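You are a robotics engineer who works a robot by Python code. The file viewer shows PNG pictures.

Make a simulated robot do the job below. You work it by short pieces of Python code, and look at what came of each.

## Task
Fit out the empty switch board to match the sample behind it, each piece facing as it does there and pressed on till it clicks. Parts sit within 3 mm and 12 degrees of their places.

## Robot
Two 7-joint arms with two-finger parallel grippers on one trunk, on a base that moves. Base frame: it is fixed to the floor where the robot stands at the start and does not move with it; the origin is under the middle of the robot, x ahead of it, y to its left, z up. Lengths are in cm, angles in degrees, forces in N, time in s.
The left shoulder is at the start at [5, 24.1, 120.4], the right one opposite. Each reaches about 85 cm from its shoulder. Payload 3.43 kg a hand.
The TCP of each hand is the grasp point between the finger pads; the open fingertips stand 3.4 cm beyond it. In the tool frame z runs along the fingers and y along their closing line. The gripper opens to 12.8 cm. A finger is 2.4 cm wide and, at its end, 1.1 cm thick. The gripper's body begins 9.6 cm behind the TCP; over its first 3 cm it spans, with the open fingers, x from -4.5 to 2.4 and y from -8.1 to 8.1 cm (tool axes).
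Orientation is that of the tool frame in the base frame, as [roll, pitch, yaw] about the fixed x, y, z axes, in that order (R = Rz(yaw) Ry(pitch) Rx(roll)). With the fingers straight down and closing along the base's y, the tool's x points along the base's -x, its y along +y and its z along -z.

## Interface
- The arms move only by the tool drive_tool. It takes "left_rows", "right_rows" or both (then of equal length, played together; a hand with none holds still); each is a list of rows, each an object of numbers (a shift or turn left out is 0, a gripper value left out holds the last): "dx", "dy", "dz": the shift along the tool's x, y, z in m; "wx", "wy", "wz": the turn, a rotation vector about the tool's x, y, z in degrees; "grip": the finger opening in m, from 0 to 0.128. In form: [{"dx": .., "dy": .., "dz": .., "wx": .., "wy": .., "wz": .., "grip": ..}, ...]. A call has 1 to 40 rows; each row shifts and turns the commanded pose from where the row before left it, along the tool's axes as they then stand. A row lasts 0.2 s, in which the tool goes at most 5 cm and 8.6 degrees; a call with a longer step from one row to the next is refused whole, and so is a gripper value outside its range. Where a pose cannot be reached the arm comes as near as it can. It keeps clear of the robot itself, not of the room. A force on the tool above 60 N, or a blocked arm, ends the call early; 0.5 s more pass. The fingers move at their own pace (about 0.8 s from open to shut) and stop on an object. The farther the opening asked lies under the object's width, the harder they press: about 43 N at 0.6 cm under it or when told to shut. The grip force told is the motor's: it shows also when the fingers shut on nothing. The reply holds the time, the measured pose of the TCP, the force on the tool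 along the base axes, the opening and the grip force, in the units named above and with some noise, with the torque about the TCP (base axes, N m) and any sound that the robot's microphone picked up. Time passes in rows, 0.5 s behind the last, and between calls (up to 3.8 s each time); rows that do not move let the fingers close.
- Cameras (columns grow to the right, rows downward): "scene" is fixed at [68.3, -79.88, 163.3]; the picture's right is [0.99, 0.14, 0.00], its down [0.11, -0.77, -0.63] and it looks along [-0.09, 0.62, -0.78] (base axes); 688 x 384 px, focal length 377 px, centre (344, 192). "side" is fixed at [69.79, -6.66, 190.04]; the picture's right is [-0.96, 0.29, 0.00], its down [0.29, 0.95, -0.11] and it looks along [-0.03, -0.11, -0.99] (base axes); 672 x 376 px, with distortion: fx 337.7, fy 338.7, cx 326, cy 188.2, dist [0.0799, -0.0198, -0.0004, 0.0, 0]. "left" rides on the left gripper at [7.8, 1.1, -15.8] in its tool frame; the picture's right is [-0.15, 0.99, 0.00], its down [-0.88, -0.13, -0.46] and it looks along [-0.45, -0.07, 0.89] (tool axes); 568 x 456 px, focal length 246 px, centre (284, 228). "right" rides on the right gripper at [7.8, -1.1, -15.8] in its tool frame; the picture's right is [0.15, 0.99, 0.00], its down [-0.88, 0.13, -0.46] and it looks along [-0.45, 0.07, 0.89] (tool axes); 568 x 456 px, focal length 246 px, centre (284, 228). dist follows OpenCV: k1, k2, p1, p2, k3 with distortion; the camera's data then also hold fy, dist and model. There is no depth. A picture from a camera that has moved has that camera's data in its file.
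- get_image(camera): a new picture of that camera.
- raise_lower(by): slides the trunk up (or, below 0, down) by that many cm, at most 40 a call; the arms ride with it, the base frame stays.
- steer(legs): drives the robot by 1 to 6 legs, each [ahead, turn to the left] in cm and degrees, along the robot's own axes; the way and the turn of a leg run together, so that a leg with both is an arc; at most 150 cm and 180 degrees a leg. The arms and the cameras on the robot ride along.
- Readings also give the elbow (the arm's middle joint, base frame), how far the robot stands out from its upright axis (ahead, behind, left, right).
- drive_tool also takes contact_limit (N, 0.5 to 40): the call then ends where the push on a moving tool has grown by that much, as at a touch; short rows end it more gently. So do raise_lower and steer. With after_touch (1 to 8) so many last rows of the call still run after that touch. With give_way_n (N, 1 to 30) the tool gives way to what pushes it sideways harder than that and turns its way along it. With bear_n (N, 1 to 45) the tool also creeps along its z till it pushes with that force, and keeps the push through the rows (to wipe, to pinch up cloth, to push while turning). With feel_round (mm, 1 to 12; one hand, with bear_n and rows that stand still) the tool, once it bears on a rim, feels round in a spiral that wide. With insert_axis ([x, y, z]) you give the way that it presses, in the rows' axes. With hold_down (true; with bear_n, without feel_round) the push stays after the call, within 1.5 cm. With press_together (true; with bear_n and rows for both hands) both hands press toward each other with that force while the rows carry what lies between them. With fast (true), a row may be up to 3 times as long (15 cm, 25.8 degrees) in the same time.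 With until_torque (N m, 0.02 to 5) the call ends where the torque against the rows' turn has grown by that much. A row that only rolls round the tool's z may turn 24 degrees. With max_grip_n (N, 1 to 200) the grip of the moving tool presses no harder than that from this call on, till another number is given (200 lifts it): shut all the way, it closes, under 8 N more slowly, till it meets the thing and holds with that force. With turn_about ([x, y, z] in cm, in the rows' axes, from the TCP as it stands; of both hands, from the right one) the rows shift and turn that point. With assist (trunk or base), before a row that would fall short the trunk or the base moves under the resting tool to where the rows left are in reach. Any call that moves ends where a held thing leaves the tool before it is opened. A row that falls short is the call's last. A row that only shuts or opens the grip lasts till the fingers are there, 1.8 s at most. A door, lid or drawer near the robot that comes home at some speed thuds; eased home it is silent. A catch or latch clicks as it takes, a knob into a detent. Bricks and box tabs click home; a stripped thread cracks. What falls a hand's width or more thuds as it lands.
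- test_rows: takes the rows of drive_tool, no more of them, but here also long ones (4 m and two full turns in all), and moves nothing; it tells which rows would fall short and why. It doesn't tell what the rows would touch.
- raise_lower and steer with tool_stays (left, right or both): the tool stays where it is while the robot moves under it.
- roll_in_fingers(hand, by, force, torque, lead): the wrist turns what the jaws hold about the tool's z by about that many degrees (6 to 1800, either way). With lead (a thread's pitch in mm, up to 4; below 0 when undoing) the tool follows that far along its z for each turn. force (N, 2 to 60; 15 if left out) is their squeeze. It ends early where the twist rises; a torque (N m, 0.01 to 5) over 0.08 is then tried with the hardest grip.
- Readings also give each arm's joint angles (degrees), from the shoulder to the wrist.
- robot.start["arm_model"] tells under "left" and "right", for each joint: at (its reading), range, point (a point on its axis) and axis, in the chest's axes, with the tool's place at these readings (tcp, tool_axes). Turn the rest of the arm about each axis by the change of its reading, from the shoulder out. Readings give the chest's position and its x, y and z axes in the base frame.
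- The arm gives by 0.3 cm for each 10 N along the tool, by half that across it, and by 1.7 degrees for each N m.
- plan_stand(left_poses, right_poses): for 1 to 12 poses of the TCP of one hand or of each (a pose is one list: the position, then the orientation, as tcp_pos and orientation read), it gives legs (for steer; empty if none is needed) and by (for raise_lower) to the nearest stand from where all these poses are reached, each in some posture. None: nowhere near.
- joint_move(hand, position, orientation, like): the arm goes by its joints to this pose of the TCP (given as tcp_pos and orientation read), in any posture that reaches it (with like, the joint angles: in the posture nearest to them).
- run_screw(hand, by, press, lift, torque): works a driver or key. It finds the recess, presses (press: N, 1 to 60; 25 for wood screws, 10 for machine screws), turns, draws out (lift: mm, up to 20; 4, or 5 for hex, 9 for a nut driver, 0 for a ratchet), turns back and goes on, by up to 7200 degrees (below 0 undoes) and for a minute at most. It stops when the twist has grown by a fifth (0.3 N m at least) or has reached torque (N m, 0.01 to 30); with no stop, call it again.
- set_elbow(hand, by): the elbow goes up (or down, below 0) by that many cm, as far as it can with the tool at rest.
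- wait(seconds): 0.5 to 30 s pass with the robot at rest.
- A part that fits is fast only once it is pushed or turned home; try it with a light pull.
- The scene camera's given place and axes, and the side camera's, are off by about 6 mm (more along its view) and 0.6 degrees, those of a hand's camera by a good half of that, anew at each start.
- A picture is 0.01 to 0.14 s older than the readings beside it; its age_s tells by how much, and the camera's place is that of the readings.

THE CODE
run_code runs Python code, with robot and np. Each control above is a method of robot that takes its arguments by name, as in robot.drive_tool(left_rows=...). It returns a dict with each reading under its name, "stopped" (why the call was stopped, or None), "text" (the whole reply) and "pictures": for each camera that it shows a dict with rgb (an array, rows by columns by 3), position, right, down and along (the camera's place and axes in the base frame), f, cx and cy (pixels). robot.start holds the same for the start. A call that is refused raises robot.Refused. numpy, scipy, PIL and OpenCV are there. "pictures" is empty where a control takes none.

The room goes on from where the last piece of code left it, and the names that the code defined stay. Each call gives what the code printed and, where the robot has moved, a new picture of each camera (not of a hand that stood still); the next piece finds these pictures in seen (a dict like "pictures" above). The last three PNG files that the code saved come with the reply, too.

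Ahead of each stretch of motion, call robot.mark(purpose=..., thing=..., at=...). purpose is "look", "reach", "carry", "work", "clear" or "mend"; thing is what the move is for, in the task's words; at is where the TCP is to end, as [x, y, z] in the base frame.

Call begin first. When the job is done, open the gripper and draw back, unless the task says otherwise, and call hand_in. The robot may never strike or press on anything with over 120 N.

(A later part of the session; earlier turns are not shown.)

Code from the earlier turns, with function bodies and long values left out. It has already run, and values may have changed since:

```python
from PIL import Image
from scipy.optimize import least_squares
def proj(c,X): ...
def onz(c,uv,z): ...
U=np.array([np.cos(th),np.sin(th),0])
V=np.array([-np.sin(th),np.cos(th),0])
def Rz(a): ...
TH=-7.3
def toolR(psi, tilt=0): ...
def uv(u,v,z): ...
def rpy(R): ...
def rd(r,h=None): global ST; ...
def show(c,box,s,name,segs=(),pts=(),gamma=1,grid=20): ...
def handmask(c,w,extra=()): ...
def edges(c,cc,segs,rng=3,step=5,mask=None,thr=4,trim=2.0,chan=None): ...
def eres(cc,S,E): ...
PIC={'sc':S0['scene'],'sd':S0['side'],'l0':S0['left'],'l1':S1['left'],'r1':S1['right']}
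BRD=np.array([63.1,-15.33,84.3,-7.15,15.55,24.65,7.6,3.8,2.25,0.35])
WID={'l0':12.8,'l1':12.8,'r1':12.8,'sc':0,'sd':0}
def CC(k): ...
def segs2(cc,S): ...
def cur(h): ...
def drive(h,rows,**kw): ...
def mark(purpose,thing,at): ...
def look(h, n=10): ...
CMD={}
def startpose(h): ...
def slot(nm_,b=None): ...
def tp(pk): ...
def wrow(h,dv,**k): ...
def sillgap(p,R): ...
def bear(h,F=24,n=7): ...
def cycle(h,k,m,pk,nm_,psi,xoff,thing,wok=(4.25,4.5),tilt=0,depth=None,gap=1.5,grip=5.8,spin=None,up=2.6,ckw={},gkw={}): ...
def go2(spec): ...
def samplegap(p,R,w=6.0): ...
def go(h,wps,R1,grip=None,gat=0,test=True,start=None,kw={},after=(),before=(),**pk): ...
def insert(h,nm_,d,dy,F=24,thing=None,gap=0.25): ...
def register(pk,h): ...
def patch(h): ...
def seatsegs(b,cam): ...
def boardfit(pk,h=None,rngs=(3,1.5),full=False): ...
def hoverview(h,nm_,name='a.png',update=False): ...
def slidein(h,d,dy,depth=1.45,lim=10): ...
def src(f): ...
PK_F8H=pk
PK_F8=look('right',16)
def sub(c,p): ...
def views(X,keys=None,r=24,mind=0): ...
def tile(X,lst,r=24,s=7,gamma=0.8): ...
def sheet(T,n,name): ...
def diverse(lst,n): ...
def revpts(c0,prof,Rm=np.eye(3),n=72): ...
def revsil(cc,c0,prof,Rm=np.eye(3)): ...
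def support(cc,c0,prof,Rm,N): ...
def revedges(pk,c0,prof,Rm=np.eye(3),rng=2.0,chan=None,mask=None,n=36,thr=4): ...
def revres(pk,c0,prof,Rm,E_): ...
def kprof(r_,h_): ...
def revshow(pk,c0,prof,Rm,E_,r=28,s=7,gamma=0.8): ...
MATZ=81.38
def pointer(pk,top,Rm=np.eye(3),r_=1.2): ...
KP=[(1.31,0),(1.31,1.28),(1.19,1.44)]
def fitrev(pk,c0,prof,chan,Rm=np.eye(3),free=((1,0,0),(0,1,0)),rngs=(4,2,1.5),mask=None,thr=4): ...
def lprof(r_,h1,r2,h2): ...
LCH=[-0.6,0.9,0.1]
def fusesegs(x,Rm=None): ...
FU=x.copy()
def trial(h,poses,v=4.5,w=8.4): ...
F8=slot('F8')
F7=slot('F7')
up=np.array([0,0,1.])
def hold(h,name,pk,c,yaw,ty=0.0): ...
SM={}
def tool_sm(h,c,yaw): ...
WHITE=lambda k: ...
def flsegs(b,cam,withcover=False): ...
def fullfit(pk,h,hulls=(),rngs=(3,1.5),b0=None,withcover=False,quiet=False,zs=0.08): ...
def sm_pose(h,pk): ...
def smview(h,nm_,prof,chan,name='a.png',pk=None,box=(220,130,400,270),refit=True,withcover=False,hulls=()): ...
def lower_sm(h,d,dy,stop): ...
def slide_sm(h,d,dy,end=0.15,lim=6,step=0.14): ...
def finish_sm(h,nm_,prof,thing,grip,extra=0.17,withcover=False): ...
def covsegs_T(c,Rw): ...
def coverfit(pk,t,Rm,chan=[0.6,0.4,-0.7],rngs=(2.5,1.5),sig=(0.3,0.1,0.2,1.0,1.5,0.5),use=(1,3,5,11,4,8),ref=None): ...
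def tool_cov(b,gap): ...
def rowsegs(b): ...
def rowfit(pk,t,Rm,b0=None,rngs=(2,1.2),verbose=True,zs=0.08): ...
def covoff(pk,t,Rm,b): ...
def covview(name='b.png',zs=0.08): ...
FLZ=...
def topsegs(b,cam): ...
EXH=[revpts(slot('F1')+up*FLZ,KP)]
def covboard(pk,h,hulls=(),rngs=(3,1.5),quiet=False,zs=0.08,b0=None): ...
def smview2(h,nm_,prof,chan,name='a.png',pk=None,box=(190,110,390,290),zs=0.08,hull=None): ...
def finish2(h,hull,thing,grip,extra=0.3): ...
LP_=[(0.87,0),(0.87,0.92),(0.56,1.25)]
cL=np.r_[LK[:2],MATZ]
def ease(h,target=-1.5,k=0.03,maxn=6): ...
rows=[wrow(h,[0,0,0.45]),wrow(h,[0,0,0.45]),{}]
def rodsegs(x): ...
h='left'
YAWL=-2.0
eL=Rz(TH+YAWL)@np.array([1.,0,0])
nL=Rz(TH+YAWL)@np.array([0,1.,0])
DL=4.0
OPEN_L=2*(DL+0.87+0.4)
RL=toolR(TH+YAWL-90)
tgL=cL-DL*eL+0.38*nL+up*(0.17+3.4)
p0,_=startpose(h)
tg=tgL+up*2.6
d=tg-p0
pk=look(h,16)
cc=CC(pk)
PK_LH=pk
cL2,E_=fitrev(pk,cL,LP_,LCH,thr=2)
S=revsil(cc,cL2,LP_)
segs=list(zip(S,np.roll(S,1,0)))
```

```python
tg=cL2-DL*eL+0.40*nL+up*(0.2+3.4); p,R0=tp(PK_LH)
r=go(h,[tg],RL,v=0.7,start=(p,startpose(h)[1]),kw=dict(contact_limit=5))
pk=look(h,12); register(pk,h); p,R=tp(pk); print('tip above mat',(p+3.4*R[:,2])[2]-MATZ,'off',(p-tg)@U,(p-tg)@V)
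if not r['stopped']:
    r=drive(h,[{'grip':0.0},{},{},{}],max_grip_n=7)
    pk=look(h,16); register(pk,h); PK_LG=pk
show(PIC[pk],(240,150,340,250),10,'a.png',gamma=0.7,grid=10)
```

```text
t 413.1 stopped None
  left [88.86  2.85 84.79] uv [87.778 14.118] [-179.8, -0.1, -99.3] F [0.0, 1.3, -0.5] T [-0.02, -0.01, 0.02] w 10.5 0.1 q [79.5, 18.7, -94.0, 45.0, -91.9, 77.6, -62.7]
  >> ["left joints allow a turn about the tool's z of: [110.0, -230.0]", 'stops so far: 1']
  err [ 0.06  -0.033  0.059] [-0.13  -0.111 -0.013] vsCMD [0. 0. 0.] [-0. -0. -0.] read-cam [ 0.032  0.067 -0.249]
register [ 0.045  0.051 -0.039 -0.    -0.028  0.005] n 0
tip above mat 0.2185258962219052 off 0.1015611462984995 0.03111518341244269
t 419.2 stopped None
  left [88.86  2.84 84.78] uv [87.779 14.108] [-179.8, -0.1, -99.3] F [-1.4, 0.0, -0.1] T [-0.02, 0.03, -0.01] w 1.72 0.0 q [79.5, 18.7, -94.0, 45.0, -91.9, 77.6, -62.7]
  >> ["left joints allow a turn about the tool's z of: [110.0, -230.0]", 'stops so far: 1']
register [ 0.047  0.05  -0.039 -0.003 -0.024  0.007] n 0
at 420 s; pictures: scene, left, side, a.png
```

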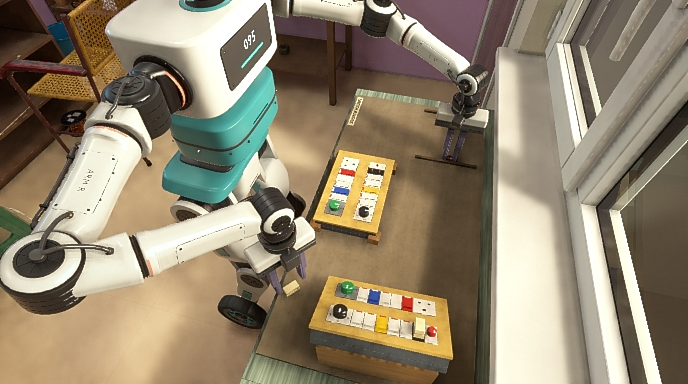

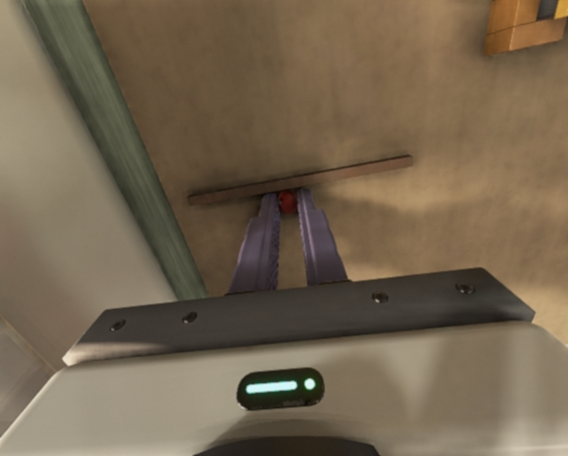

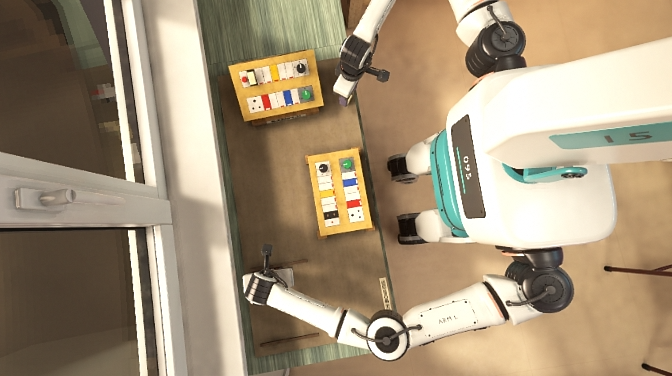

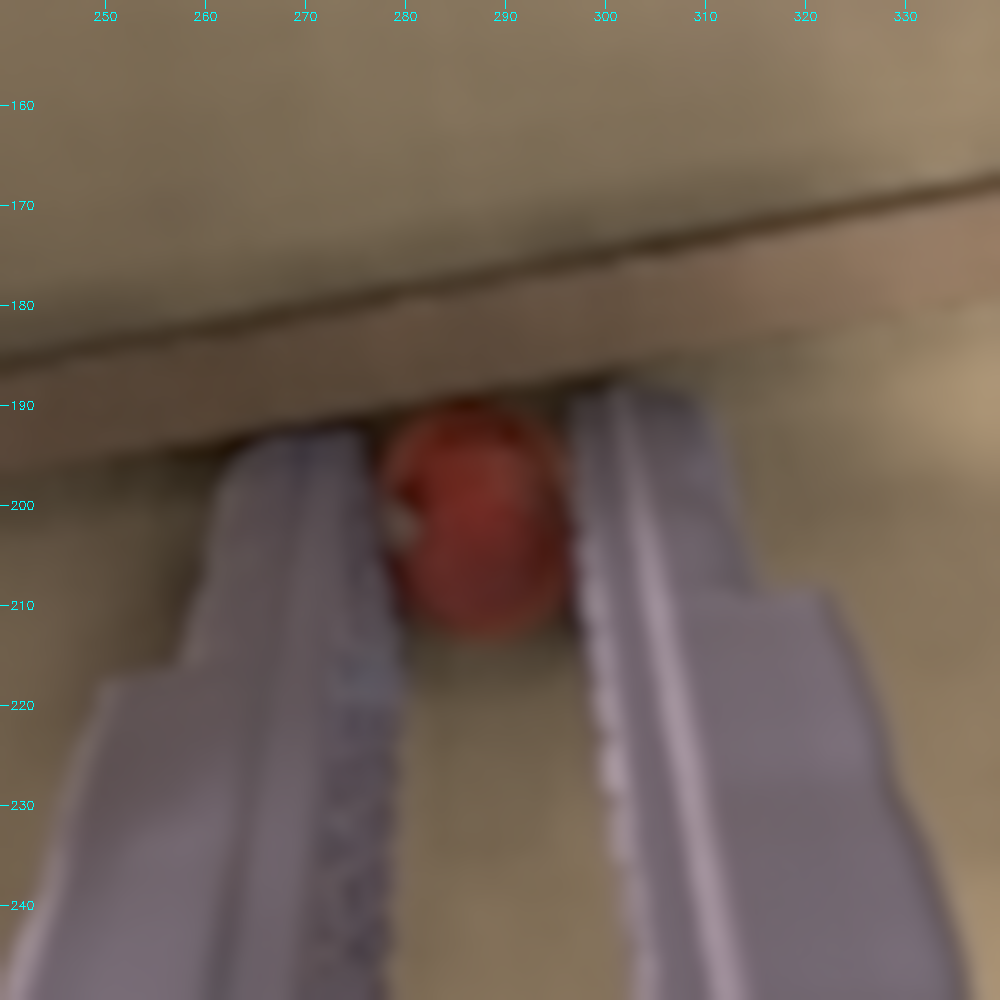

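```python
r=drive(h,[{'grip':0.0}],max_grip_n=200)
pk2=look(h,16); register(pk2,h); p,R=tp(pk2); c0=p+3.4*R[:,2]+0.42*R[:,0]; c0[2]=MATZ
LP_=[(0.82,0),(0.82,0.92),(0.54,1.25)]
def onlyends(pk,c0,prof,chan,Rm=np.eye(3),rngs=(2.5,1.5),thr=1.5):
    p,R=tp(pk); cc=CC(pk); ax=proj(cc,c0+R[:,0])-proj(cc,c0); ax/=np.linalg.norm(ax); c=c0.copy()
    for rng in rngs:
        E_=revedges(pk,c,prof,Rm,rng,chan,None,n=48,thr=thr); E_=E_[np.abs(E_[:,2:]@ax)>0.72]
        s=least_squares(lambda y:np.r_[(revres(pk,c+y[0]*R[:,0],prof,Rm,E_)+y[1])/0.3,y[1]/0.6],[0,0],loss='soft_l1'); c=c+s.x[0]*R[:,0]
    print('ends fit',R.T@(c-p),'bias',s.x[1].round(2),'n',len(E_),'rms',np.sqrt(np.mean(s.fun**2)).round(2)); return c,E_
c2,E_=onlyends(pk2,c0,LP_,LCH)
Image.fromarray(revshow(pk2,c2,LP_,np.eye(3),E_,r=24,s=16,gamma=0.6)).save('a.png')
```

```text
t 420.4 stopped None
  left [88.86  2.84 84.78] uv [87.779 14.108] [-179.8, -0.1, -99.3] F [-0.4, 0.6, 0.8] T [0.02, 0.0, -0.01] w 1.57 42.7 q [79.5, 18.7, -94.0, 45.0, -91.9, 77.6, -62.7]
  >> ["left joints allow a turn about the tool's z of: [110.0, -230.0]", 'stops so far: 1']
register [ 0.047  0.05  -0.039 -0.002 -0.025  0.007] n 0
ends fit [0.422 0.001 3.61 ] bias 1.06 n 21 rms 2.03
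at 420 s; pictures: scene, side, a.png
```

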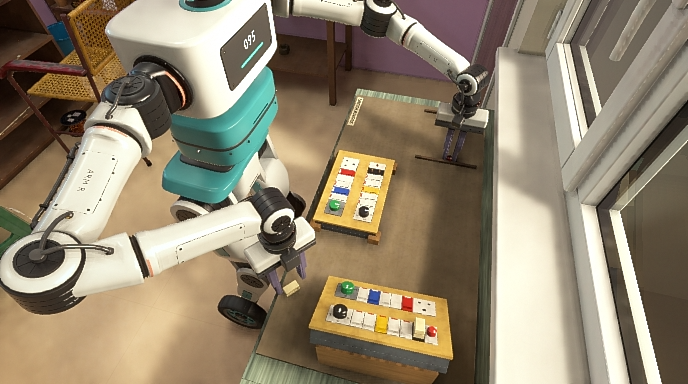

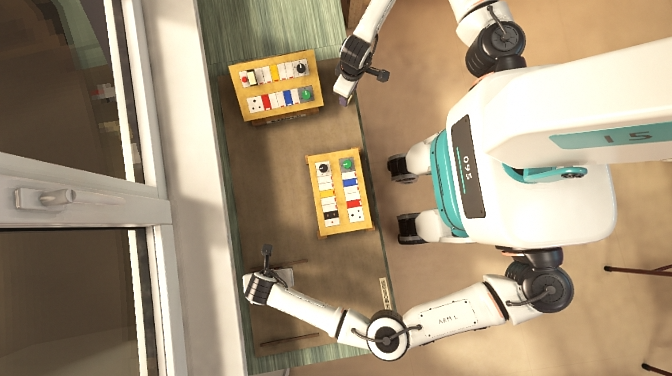

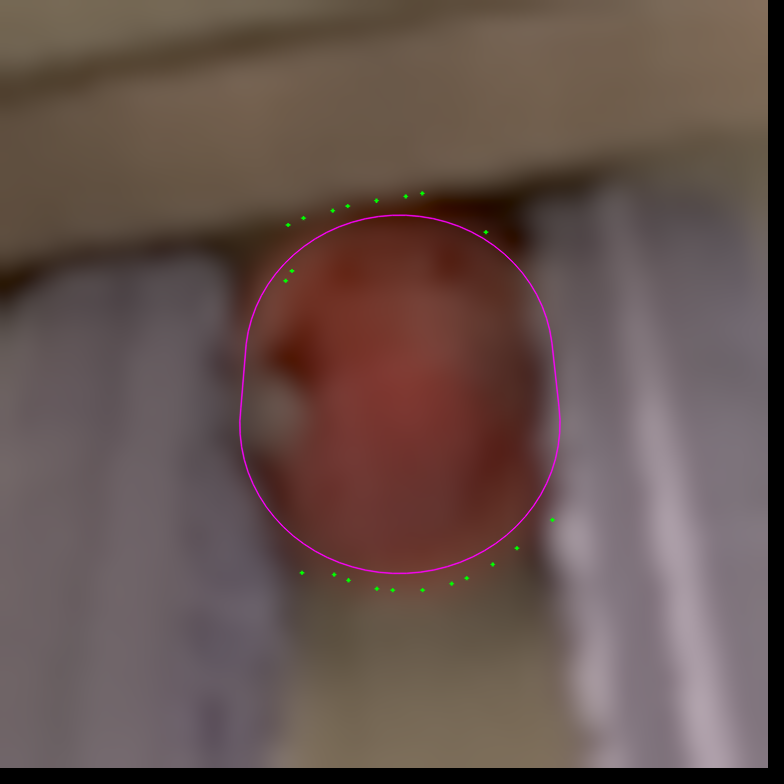

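```python
hold(h,'lens',pk2,c2,TH+YAWL,ty=-0.01)
PEG=0.6
p1,R1=tool_sm(h,F8+up*(FLZ+PEG+1.0),BRD[3]); p0,_=startpose(h); d=p1-p0; d[2]=0
mark('carry','red lens',p1-up*(1.0+PEG))
r=go(h,[p0+up*1.6-0.25*U+0.1*V,np.r_[(p0+0.2*d)[:2],89.6],np.r_[(p0+0.55*d)[:2],92.0],np.r_[(p0+0.92*d)[:2],91.9],p1],R1,v=2.6,rot=(0.2,0.9),after=[{}])
pk=look(h,16); c,Rw=sm_pose(h,pk); c3,E_=onlyends(pk,c,LP_,[0.0,0.6,0.4],Rm=Rw,thr=4)
Image.fromarray(revshow(pk,c3,LP_,Rw,E_,r=28,s=14,gamma=0.8)).save('b.png')
pk,b,d,dy=smview2(h,'F8',LP_,None,pk=pk,box=(190,90,390,290))
```

```text
held lens [ 0.422 -0.01   3.61 ] [-179.898    0.     -90.011]
t 423.6 stopped None
  left [67.69 -6.67 90.77] uv [67.989  1.985] [179.8, -0.2, -97.2] F [0.4, -0.4, 0.2] T [0.01, -0.01, -0.01] w 1.57 42.4 q [84.4, 26.8, -95.2, 102.2, -96.3, 83.5, -11.5]
  >> ["left joints allow a turn about the tool's z of: [160.0, -180.0]", 'stops so far: 1']
  err [-0.079  0.105 -0.162] [-0.046  0.205 -0.012] vsCMD [-0.084  0.096 -0.173] [-0.044  0.202 -0.014] read-cam [-0.136 -0.208 -0.042]
ends fit [ 0.385 -0.01   3.61 ] bias -0.03 n 24 rms 1.05
board d [ 0.062 -0.006 -0.031  0.045] bias [ 0.07 -0.05] n 86 131 rms 0.47
    {'1o': (36, -0.04), '2o': (10, -0.17), '3o': (40, -0.07), '5w': (36, 0.08), '6f': (7, 0.31), '7f': (38, 0.07), '9w': (26, -0.11), '11w': (24, 0.05)}
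to seat du,dv,dz [ 0.159 -0.084 -1.47 ] dyaw 0.06 tilt [0.198 0.072] slip x 0.0
at 424 s; pictures: scene, left, side, b.png, a.png
```

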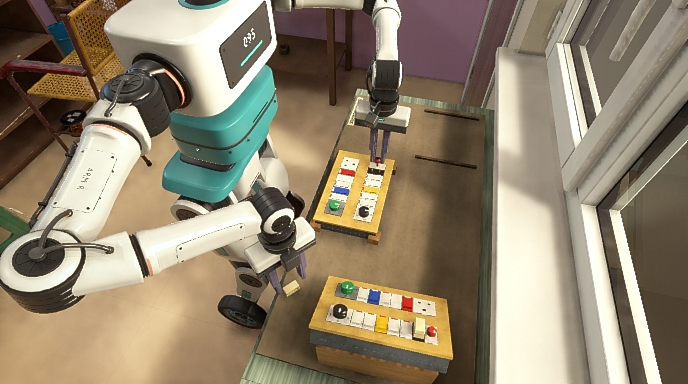

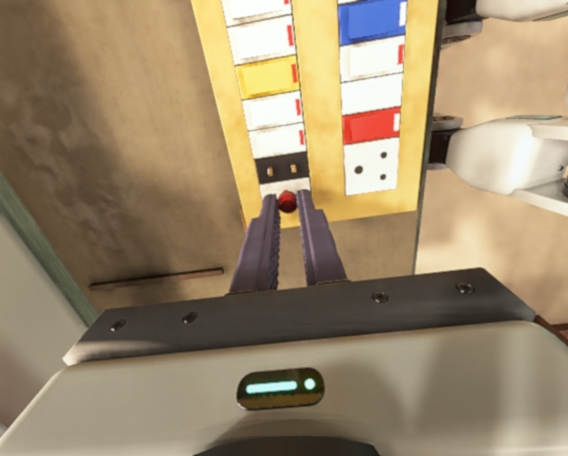

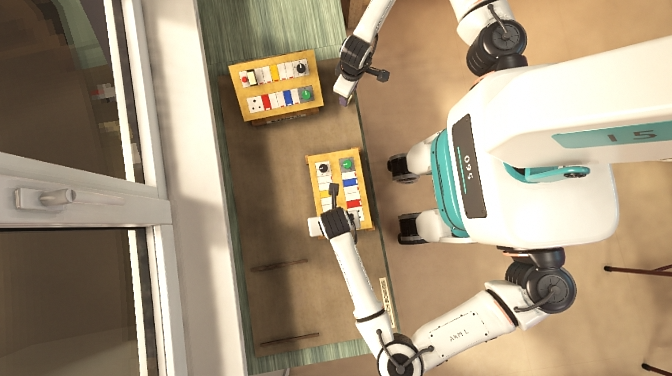

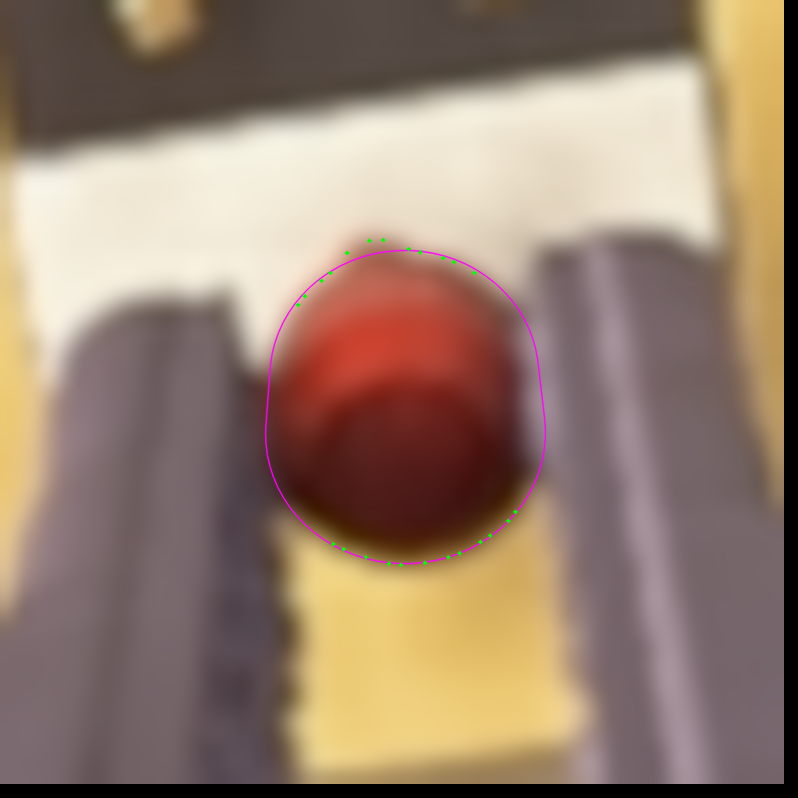

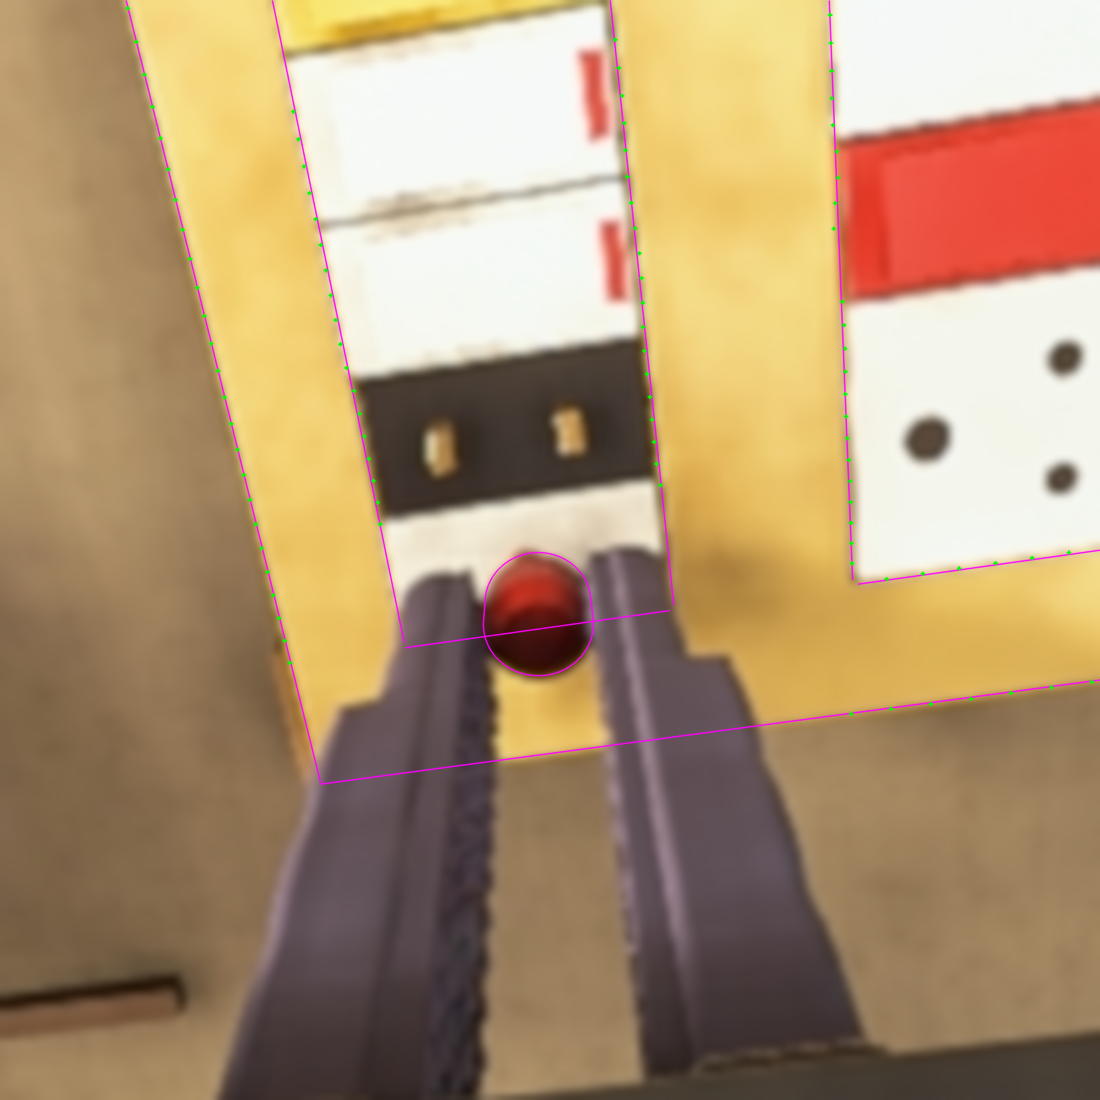

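```python
n_,t_,Rm_=SM[h]; t_=t_.copy(); t_[0]=0.39; SM[h]=(n_,t_,Rm_); BX=(190,90,390,290)
pk,b,d,dy=smview2(h,'F8',LP_,None,pk=pk,box=BX)
mark('work','red lens',cur(h)[0]+d)
lower_sm(h,d,0,PEG+0.2)
pk,b,d,dy=smview2(h,'F8',LP_,None,'b.png',box=BX)
heard=lambda r:[l for l in r['text'].split('\n') if 'heard' in l]
if np.hypot(d[0],d[1])<0.2:
    r=slide_sm(h,d,0,end=0.14,step=0.12)
    pk,b,d,dy=smview2(h,'F8',LP_,None,box=BX)
    if d[2]>-0.33:
        r=bear(h,18,n=7); print('HEARD',heard(r)); pk,b,d,dy=smview2(h,'F8',LP_,None,box=BX)
```

```text
board d [ 0.062 -0.006 -0.031  0.045] bias [ 0.07 -0.05] n 86 131 rms 0.47
    {'1o': (36, -0.04), '2o': (10, -0.17), '3o': (40, -0.07), '5w': (36, 0.08), '6f': (7, 0.31), '7f': (38, 0.07), '9w': (26, -0.11), '11w': (24, 0.05)}
to seat du,dv,dz [ 0.159 -0.116 -1.47 ] dyaw 0.06 tilt [0.198 0.072] slip x 0.0
t 424.2 stopped None
  left [67.99 -6.84 90.03] uv [68.308  1.855] [179.8, -0.2, -97.2] F [0.2, 0.2, -0.5] T [-0.02, 0.02, 0.01] w 1.57 42.0 q [83.8, 26.4, -95.6, 101.4, -97.0, 82.8, -11.8]
  >> ["left joints allow a turn about the tool's z of: [160.0, -180.0]", 'stops so far: 1']
board d [-0.081 -0.035  0.165  0.138] bias [ 0.08 -0.06] n 90 136 rms 0.48
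    {'1o': (36, -0.05), '2o': (12, -0.18), '3o': (42, -0.07), '5w': (39, 0.14), '6f': (8, 0.37), '7f': (39, 0.07), '9w': (26, -0.13), '11w': (24, 0.03)}
to seat du,dv,dz [-0.054 -0.027 -0.775] dyaw 0.02 tilt [0.171 0.071] slip x 0.0
t 425.9 stopped None
  left [68.07 -6.72 89.38] uv [68.372  1.984] [179.8, -0.1, -97.2] F [0.6, 0.2, -0.5] T [-0.02, -0.01, 0.03] w 1.57 42.1 q [83.1, 26.2, -96.0, 101.1, -97.6, 82.3, -11.7]
  >> ["left joints allow a turn about the tool's z of: [160.0, -190.0]", 'stops so far: 1']
board d [ 0.006 -0.082 -0.017  0.081] bias [ 0.01 -0.06] n 90 137 rms 0.45
    {'1o': (37, 0.03), '2o': (10, -0.11), '3o': (43, -0.0), '5w': (40, 0.12), '6f': (8, 0.34), '7f': (40, 0.13), '9w': (26, -0.14), '11w': (23, -0.01)}
to seat du,dv,dz [ 0.023  0.021 -0.117] dyaw -0.01 tilt [0.251 0.137] slip x 0.0
t 427.4 stopped None
  left [67.82 -6.72 89.1 ] uv [68.124  1.952] [-180.0, -0.1, -97.2] F [-0.7, 3.6, 18.8] T [0.06, 0.05, -0.02] w 1.57 43.1 q [82.8, 26.2, -96.1, 100.9, -98.0, 82.1, -11.8]
  >> ["left joints allow a turn about the tool's z of: [160.0, -200.0]", 'heard: snap', 'stops so far: 1']
HEARD ['heard: snap']
board d [0.088 0.025 0.096 0.11 ] bias [ 0.03 -0.08] n 93 137 rms 0.48
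    {'1o': (38, -0.0), '2o': (11, -0.14), '3o': (44, -0.03), '5w': (38, 0.17), '6f': (8, 0.39), '7f': (41, 0.12), '9w': (26, -0.14), '11w': (24, 0.02)}
to seat du,dv,dz [ 0.015 -0.008  0.105] dyaw -0.01 tilt [0.015 0.09 ] slip x 0.0
at 427 s; pictures: scene, left, side, b.png, a.png
```

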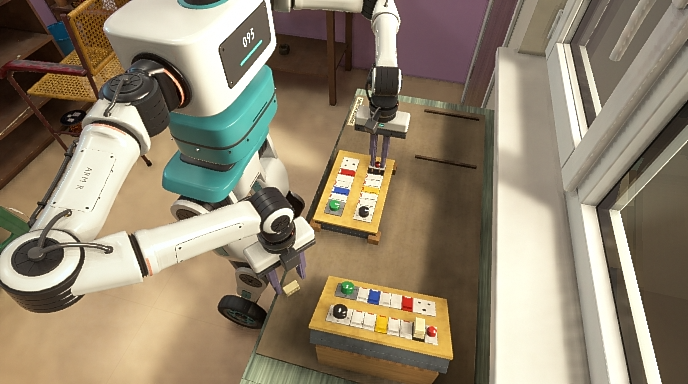

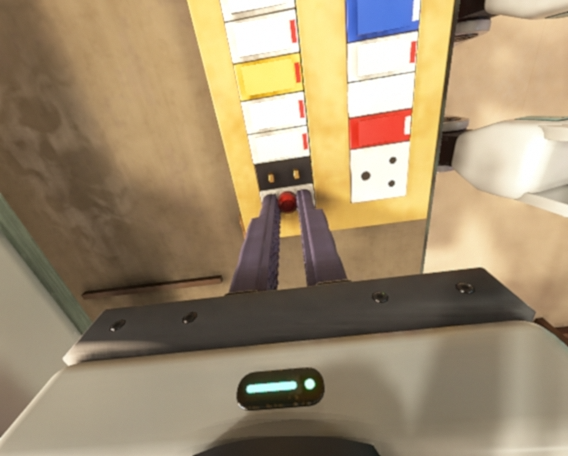

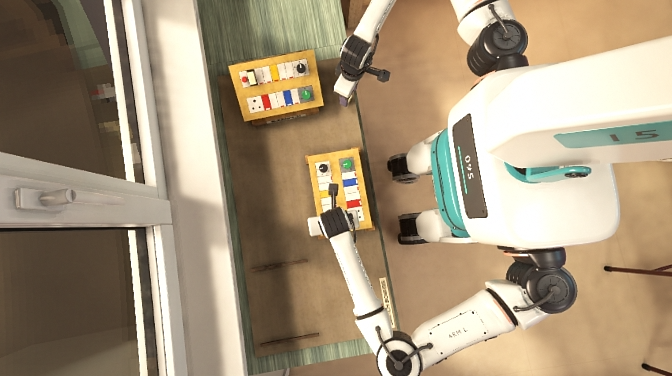

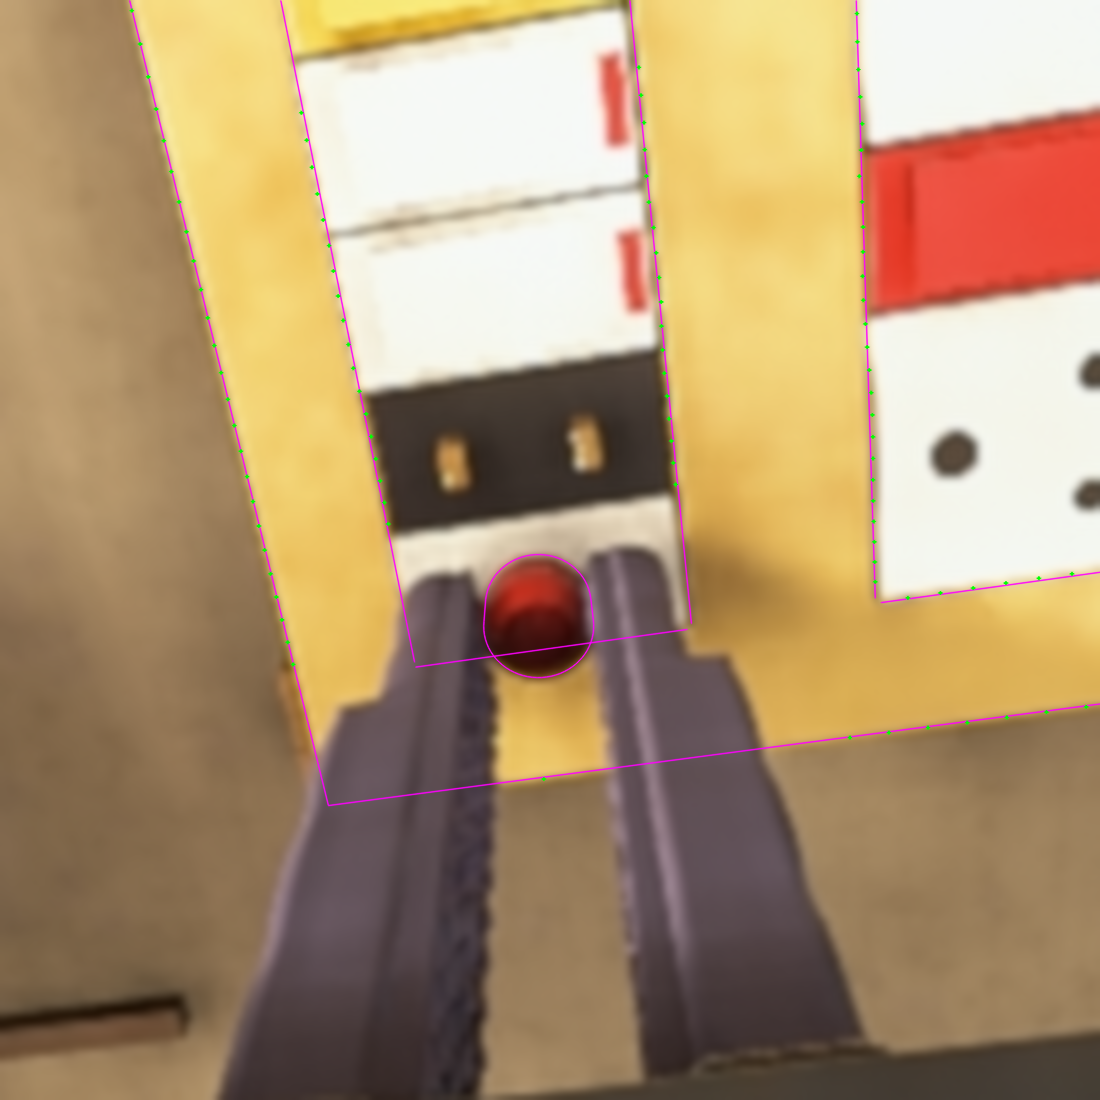

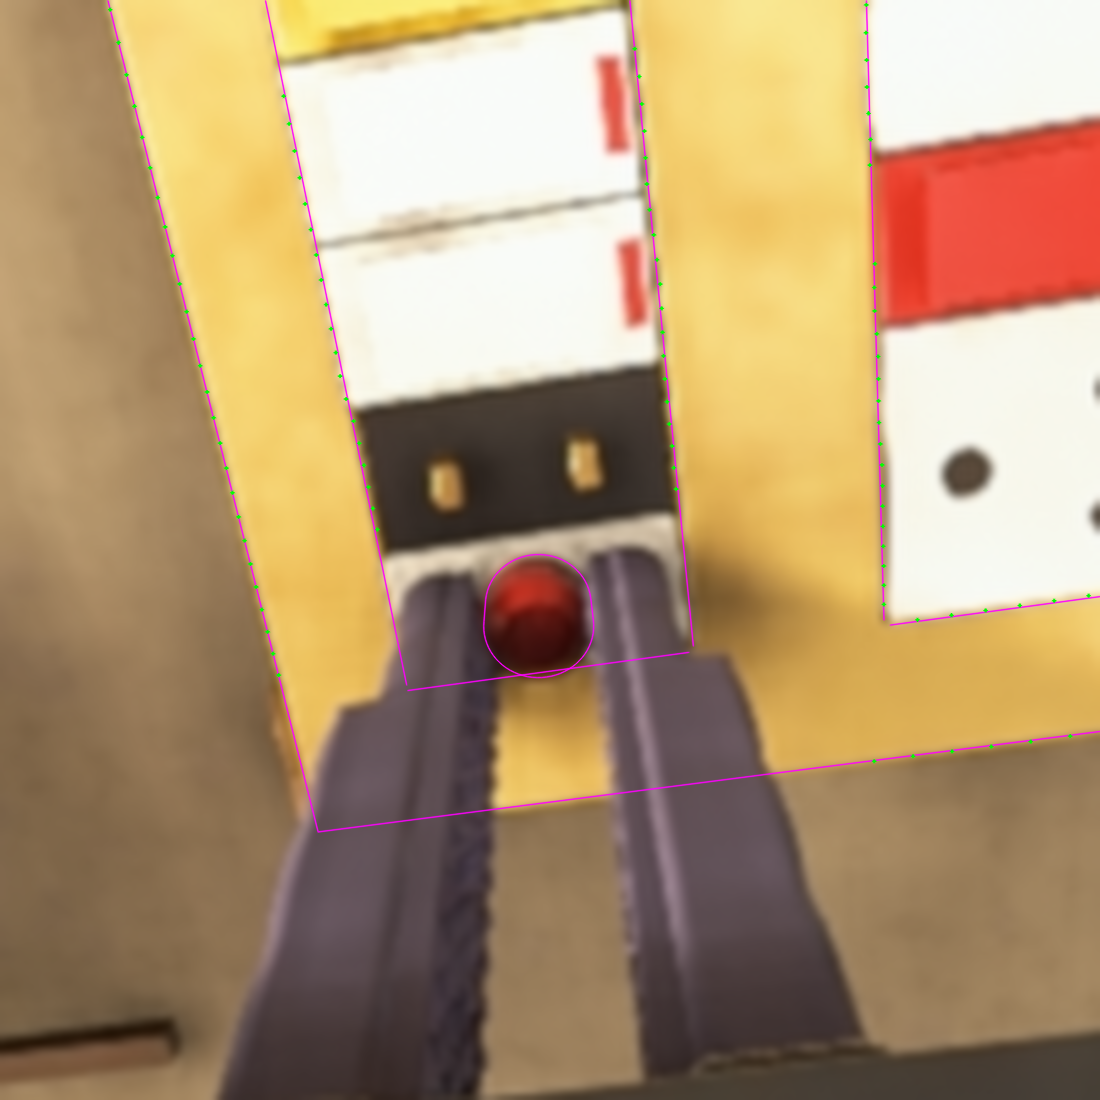

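```python
print(robot.get_image(camera='left')['text'])
F_=ST['left_contact_force'][2]; s_=(F_-2.5)*0.043
r=drive(h,[wrow(h,[0,0,s_/2])]*2+[{},{}]); print(heard(r),r['left_mean force']); CMD[h]=cur(h)
SM.pop(h); park=uv(70,27,99); mark('clear','red lens',park)
r=drive(h,[{'grip':0.03}]); print(heard(r)); CMD[h]=cur(h)
pk=look(h,14); PK_LENS=pk
p0,R0=startpose(h); d=park-p0; d[2]=0
r=go(h,[p0+up*2.6,np.r_[(p0+0.25*d)[:2],95.0],park],R0,v=3.6,after=[{}]); print(heard(r))
EXH.append(revpts(slot('F8')+up*FLZ,LP_))
show(PIC[PK_LENS],(230,140,350,240),8,'a.png',grid=0)
# the fuse, from the waiting right hand
h='right'; pk=look(h,16); register(pk,h); cc=CC(pk)
def fitfuse(pk,x,rngs=(3,1.5),mask=None):
    x=x.copy(); cc=CC(pk); m=handmask(PIC[pk],WID[pk]) if mask is None else mask
    for rng in rngs:
        E_=edges(PIC[pk],cc,(fusesegs(x),[-1]*4),rng=rng,step=4,mask=m,chan=[0.1,0.3,0.6],thr=6)
        s=least_squares(lambda y:np.r_[(eres(cc,fusesegs(x+[y[0],y[1],0,y[2],0,0]),E_)+y[3])/0.3,y[3]/0.3,y[:3]/[1,1,5]],np.zeros(4),loss='soft_l1'); x=x+[s.x[0],s.x[1],0,s.x[2],0,0]
    print('fuse',x,'bias',s.x[3].round(2),'n',len(E_),'rms',np.sqrt(np.mean(s.fun**2)).round(2)); return x,E_
FU2,E_=fitfuse(pk,FU); PK_FH=pk
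show(PIC[pk],(245,160,330,230),12,'b.png',segs2(cc,fusesegs(FU2)),E_[:,2:4],grid=0)
```

```text
taken
t 428.3 stopped None
  left [67.83 -6.72 89.1 ] uv [68.134  1.953] [179.9, -0.1, -97.2] F [0.3, 0.4, 2.6] T [0.01, -0.07, -0.01] w 1.57 42.6 q [82.9, 26.2, -96.1, 101.1, -98.0, 82.1, -11.7]
  >> ["left joints allow a turn about the tool's z of: [160.0, -190.0]", 'stops so far: 1']
[] [-0.08, -0.39, 2.32]
t 429.1 stopped None
  left [67.83 -6.65 89.06] uv [68.125  2.023] [179.9, -0.1, -97.2] F [0.2, -0.5, -0.5] T [0.0, -0.03, 0.01] w 2.98 0.0 q [82.8, 26.3, -96.1, 101.1, -98.1, 82.0, -11.7]
  >> ["left joints allow a turn about the tool's z of: [160.0, -190.0]", 'stops so far: 1']
[]
t 432.1 stopped None
  left [72.83 17.8  98.94] uv [69.978 26.91 ] [179.9, -0.2, -97.2] F [-0.1, 0.0, 0.1] T [-0.05, -0.01, 0.0] w 2.98 0.0 q [91.4, 65.2, -89.0, 107.4, -88.6, 91.9, -45.2]
  >> ["left joints allow a turn about the tool's z of: [120.0, -210.0]", 'stops so far: 1']
  err [ 0.043 -0.017  0.165] [ 0.048  0.08  -0.129] vsCMD [ 0.044 -0.02   0.166] [ 0.048  0.08  -0.129] read-cam [-0.076 -0.07  -0.225]
[]
register [-0.02   0.065  0.07  -0.005  0.008  0.005] n 0
fuse [ 51.282 -44.29   82.956  44.089   3.37    1.763] bias -0.03 n 22 rms 0.34
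at 432 s; pictures: scene, left, side, a.png, b.png
```

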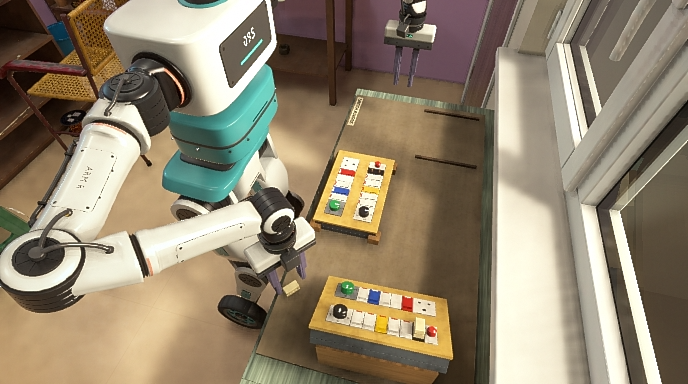

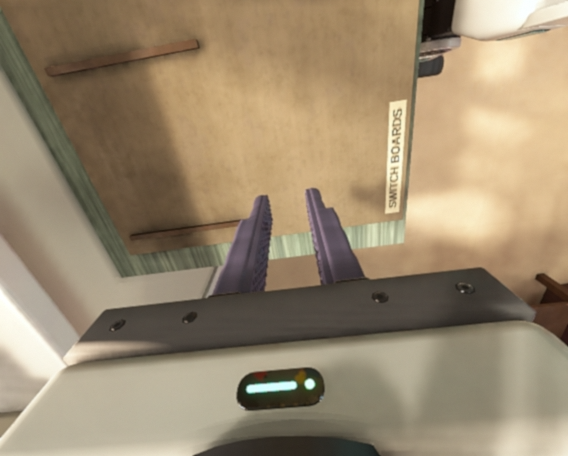

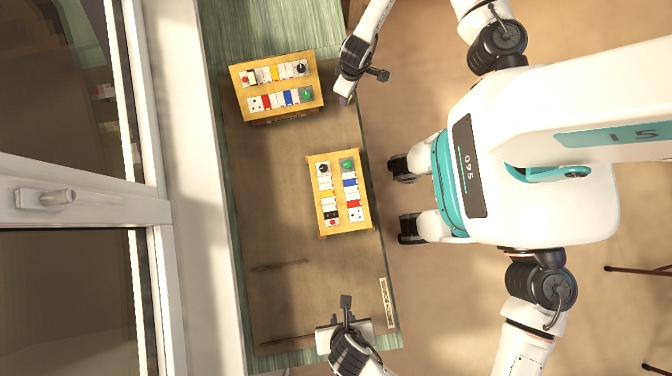

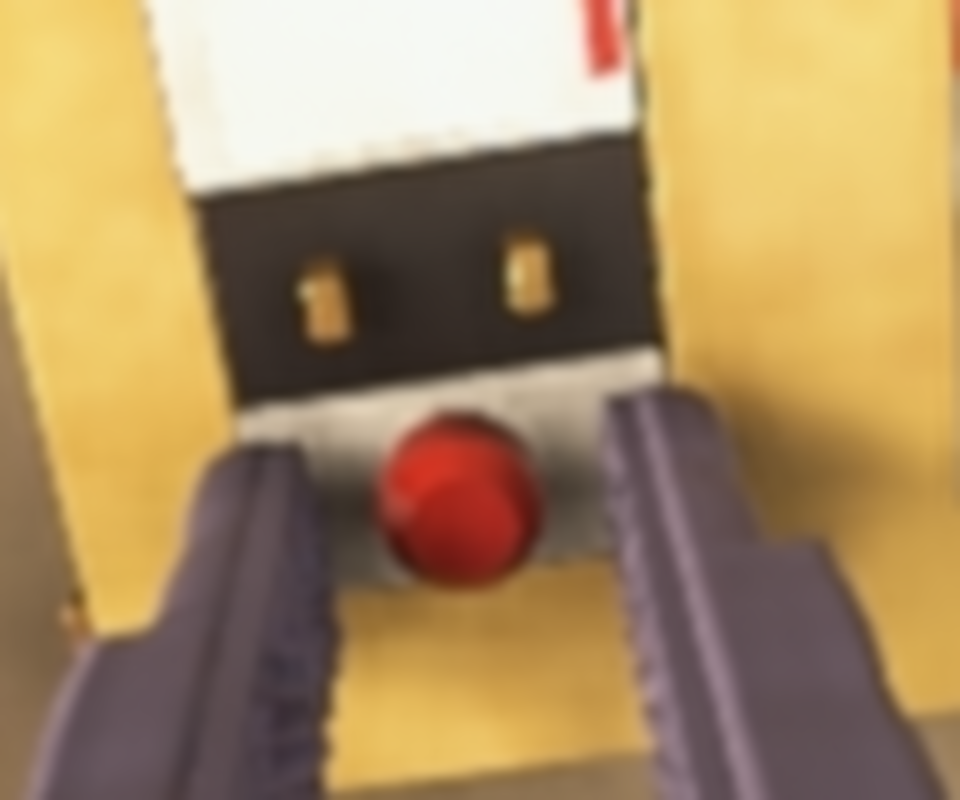

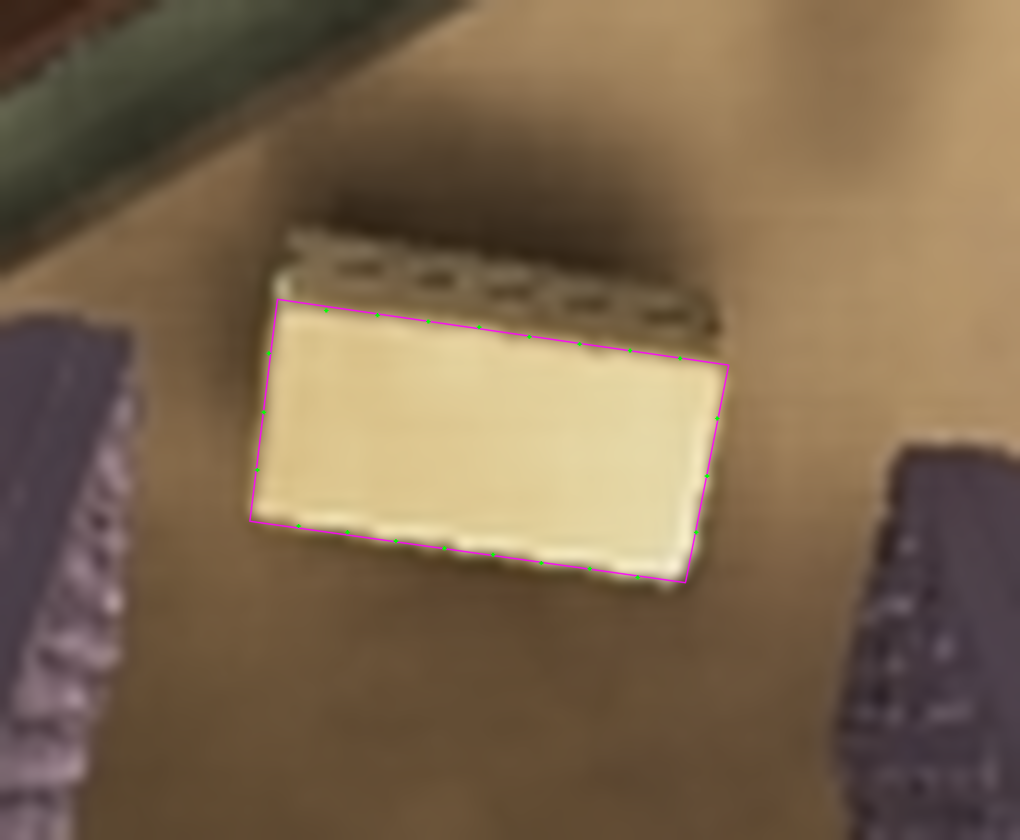

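```python
h='right'; FH=FU2[2]-MATZ; R=toolR(FU2[3]+90); tg=np.r_[FU2[:2],MATZ+0.55+3.4]; p,R0=tp(PK_FH)
mark('reach','fuse',tg)
r=go(h,[tg],R,v=1.2,start=(p,startpose(h)[1]),after=[{},{'grip':0.0}])
pk2=look(h,14); register(pk2,h); p,R=tp(pk2); x0=FU2.copy(); x0[:2]+=((p+2.5*R[:,2]-FU2[:3])@R[:,1])*R[:2,1]
FU3,E_=fitfuse(pk2,x0,mask=np.zeros((456,568),np.uint8)); cF=np.r_[FU3[:2],MATZ]; print('in tool',R.T@(cF-p),'yaw rel',FU3[3]+90-rpy(R)[2])
show(PIC[pk2],(245,160,330,240),10,'b.png',segs2(CC(pk2),fusesegs(FU3)),E_[:,2:4],grid=0)
HULF=np.array([[x,y,z] for x in(-1.75,1.75) for y in(-0.93,0.93) for z in(0,FH)],float)
if 3.1<ST['right_grip_width']<3.6:
    hold(h,'fuse',pk2,cF,rpy(R)[2]-90,ty=0.0); CLIP=0.8
    p1,R1=tool_sm(h,F7+up*(FLZ+CLIP+1.1),BRD[3]); p0,_=startpose(h); d=p1-p0; d[2]=0
    mark('carry','fuse',p1-up*(1.1+CLIP))
    r=go(h,[p0+up*2.4,np.r_[(p0+0.12*d)[:2],91.2],np.r_[(p0+0.4*d)[:2],93.6],np.r_[(p0+0.88*d)[:2],93.2],p1],R1,v=3.0,rot=(0.15,0.9),after=[{}])
    pk,b,d,dy=smview2(h,'F7',None,None,box=(190,100,400,290),hull=HULF)
```

```text
t 433.9 stopped None
  right [ 51.35 -44.29  85.42] uv [ 56.561 -37.406] [-179.7, -0.4, 134.3] F [-0.5, 0.5, 0.2] T [0.01, -0.01, -0.04] w 3.27 42.9 q [84.7, 75.9, -108.2, 126.4, -105.1, 72.5, -91.2]
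  >> ["right joints allow a turn about the tool's z of: [260.0, -80.0]", 'stops so far: 1']
  err [ 0.    -0.041 -0.034] [-0.029  0.53   0.132] vsCMD [-0.    -0.028 -0.019] [0.034 0.521 0.133] read-cam [0.068 0.041 0.124]
register [ 0.007  0.004  0.1    0.043 -0.014  0.032] n 0
fuse [ 51.28  -44.291  82.956  45.028   3.37    1.763] bias -0.21 n 26 rms 0.73
in tool [0.006 0.044 4.015] yaw rel 0.7764254007179261
held fuse [0.006 0.    4.015] [179.631   0.     90.002]
t 438.3 stopped None
  right [67.59 -9.14 91.67] uv [68.204 -0.478] [-179.9, -0.4, 83.1] F [0.2, -0.2, -0.1] T [0.04, 0.03, 0.02] w 3.27 43.0 q [86.2, 3.6, -94.8, 84.2, -93.2, 84.4, -12.1]
  >> ["right joints allow a turn about the tool's z of: [180.0, -160.0]", 'stops so far: 1']
  err [-0.093  0.108 -0.058] [-0.088 -0.007  0.191] vsCMD [-0.1    0.092 -0.128] [-0.075  0.202  0.244] read-cam [0.11  0.01  0.049]
board d [-0.022  0.045 -0.103 -0.148] bias [0.14 0.07] n 54 47 rms 0.38
    {'1o': (6, -0.08), '2o': (28, -0.15), '3o': (20, -0.14), '5w': (7, -0.05), '6w': (8, -0.09), '7f': (19, -0.08), '9w': (4, -0.33), '10w': (6, 0.1), '11w': (3, -0.13)}
to seat du,dv,dz [ 0.095 -0.058 -1.945] dyaw -0.34 tilt [-0.018  0.086] slip x 0.0
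at 438 s; pictures: scene, right, side, b.png, a.png
```

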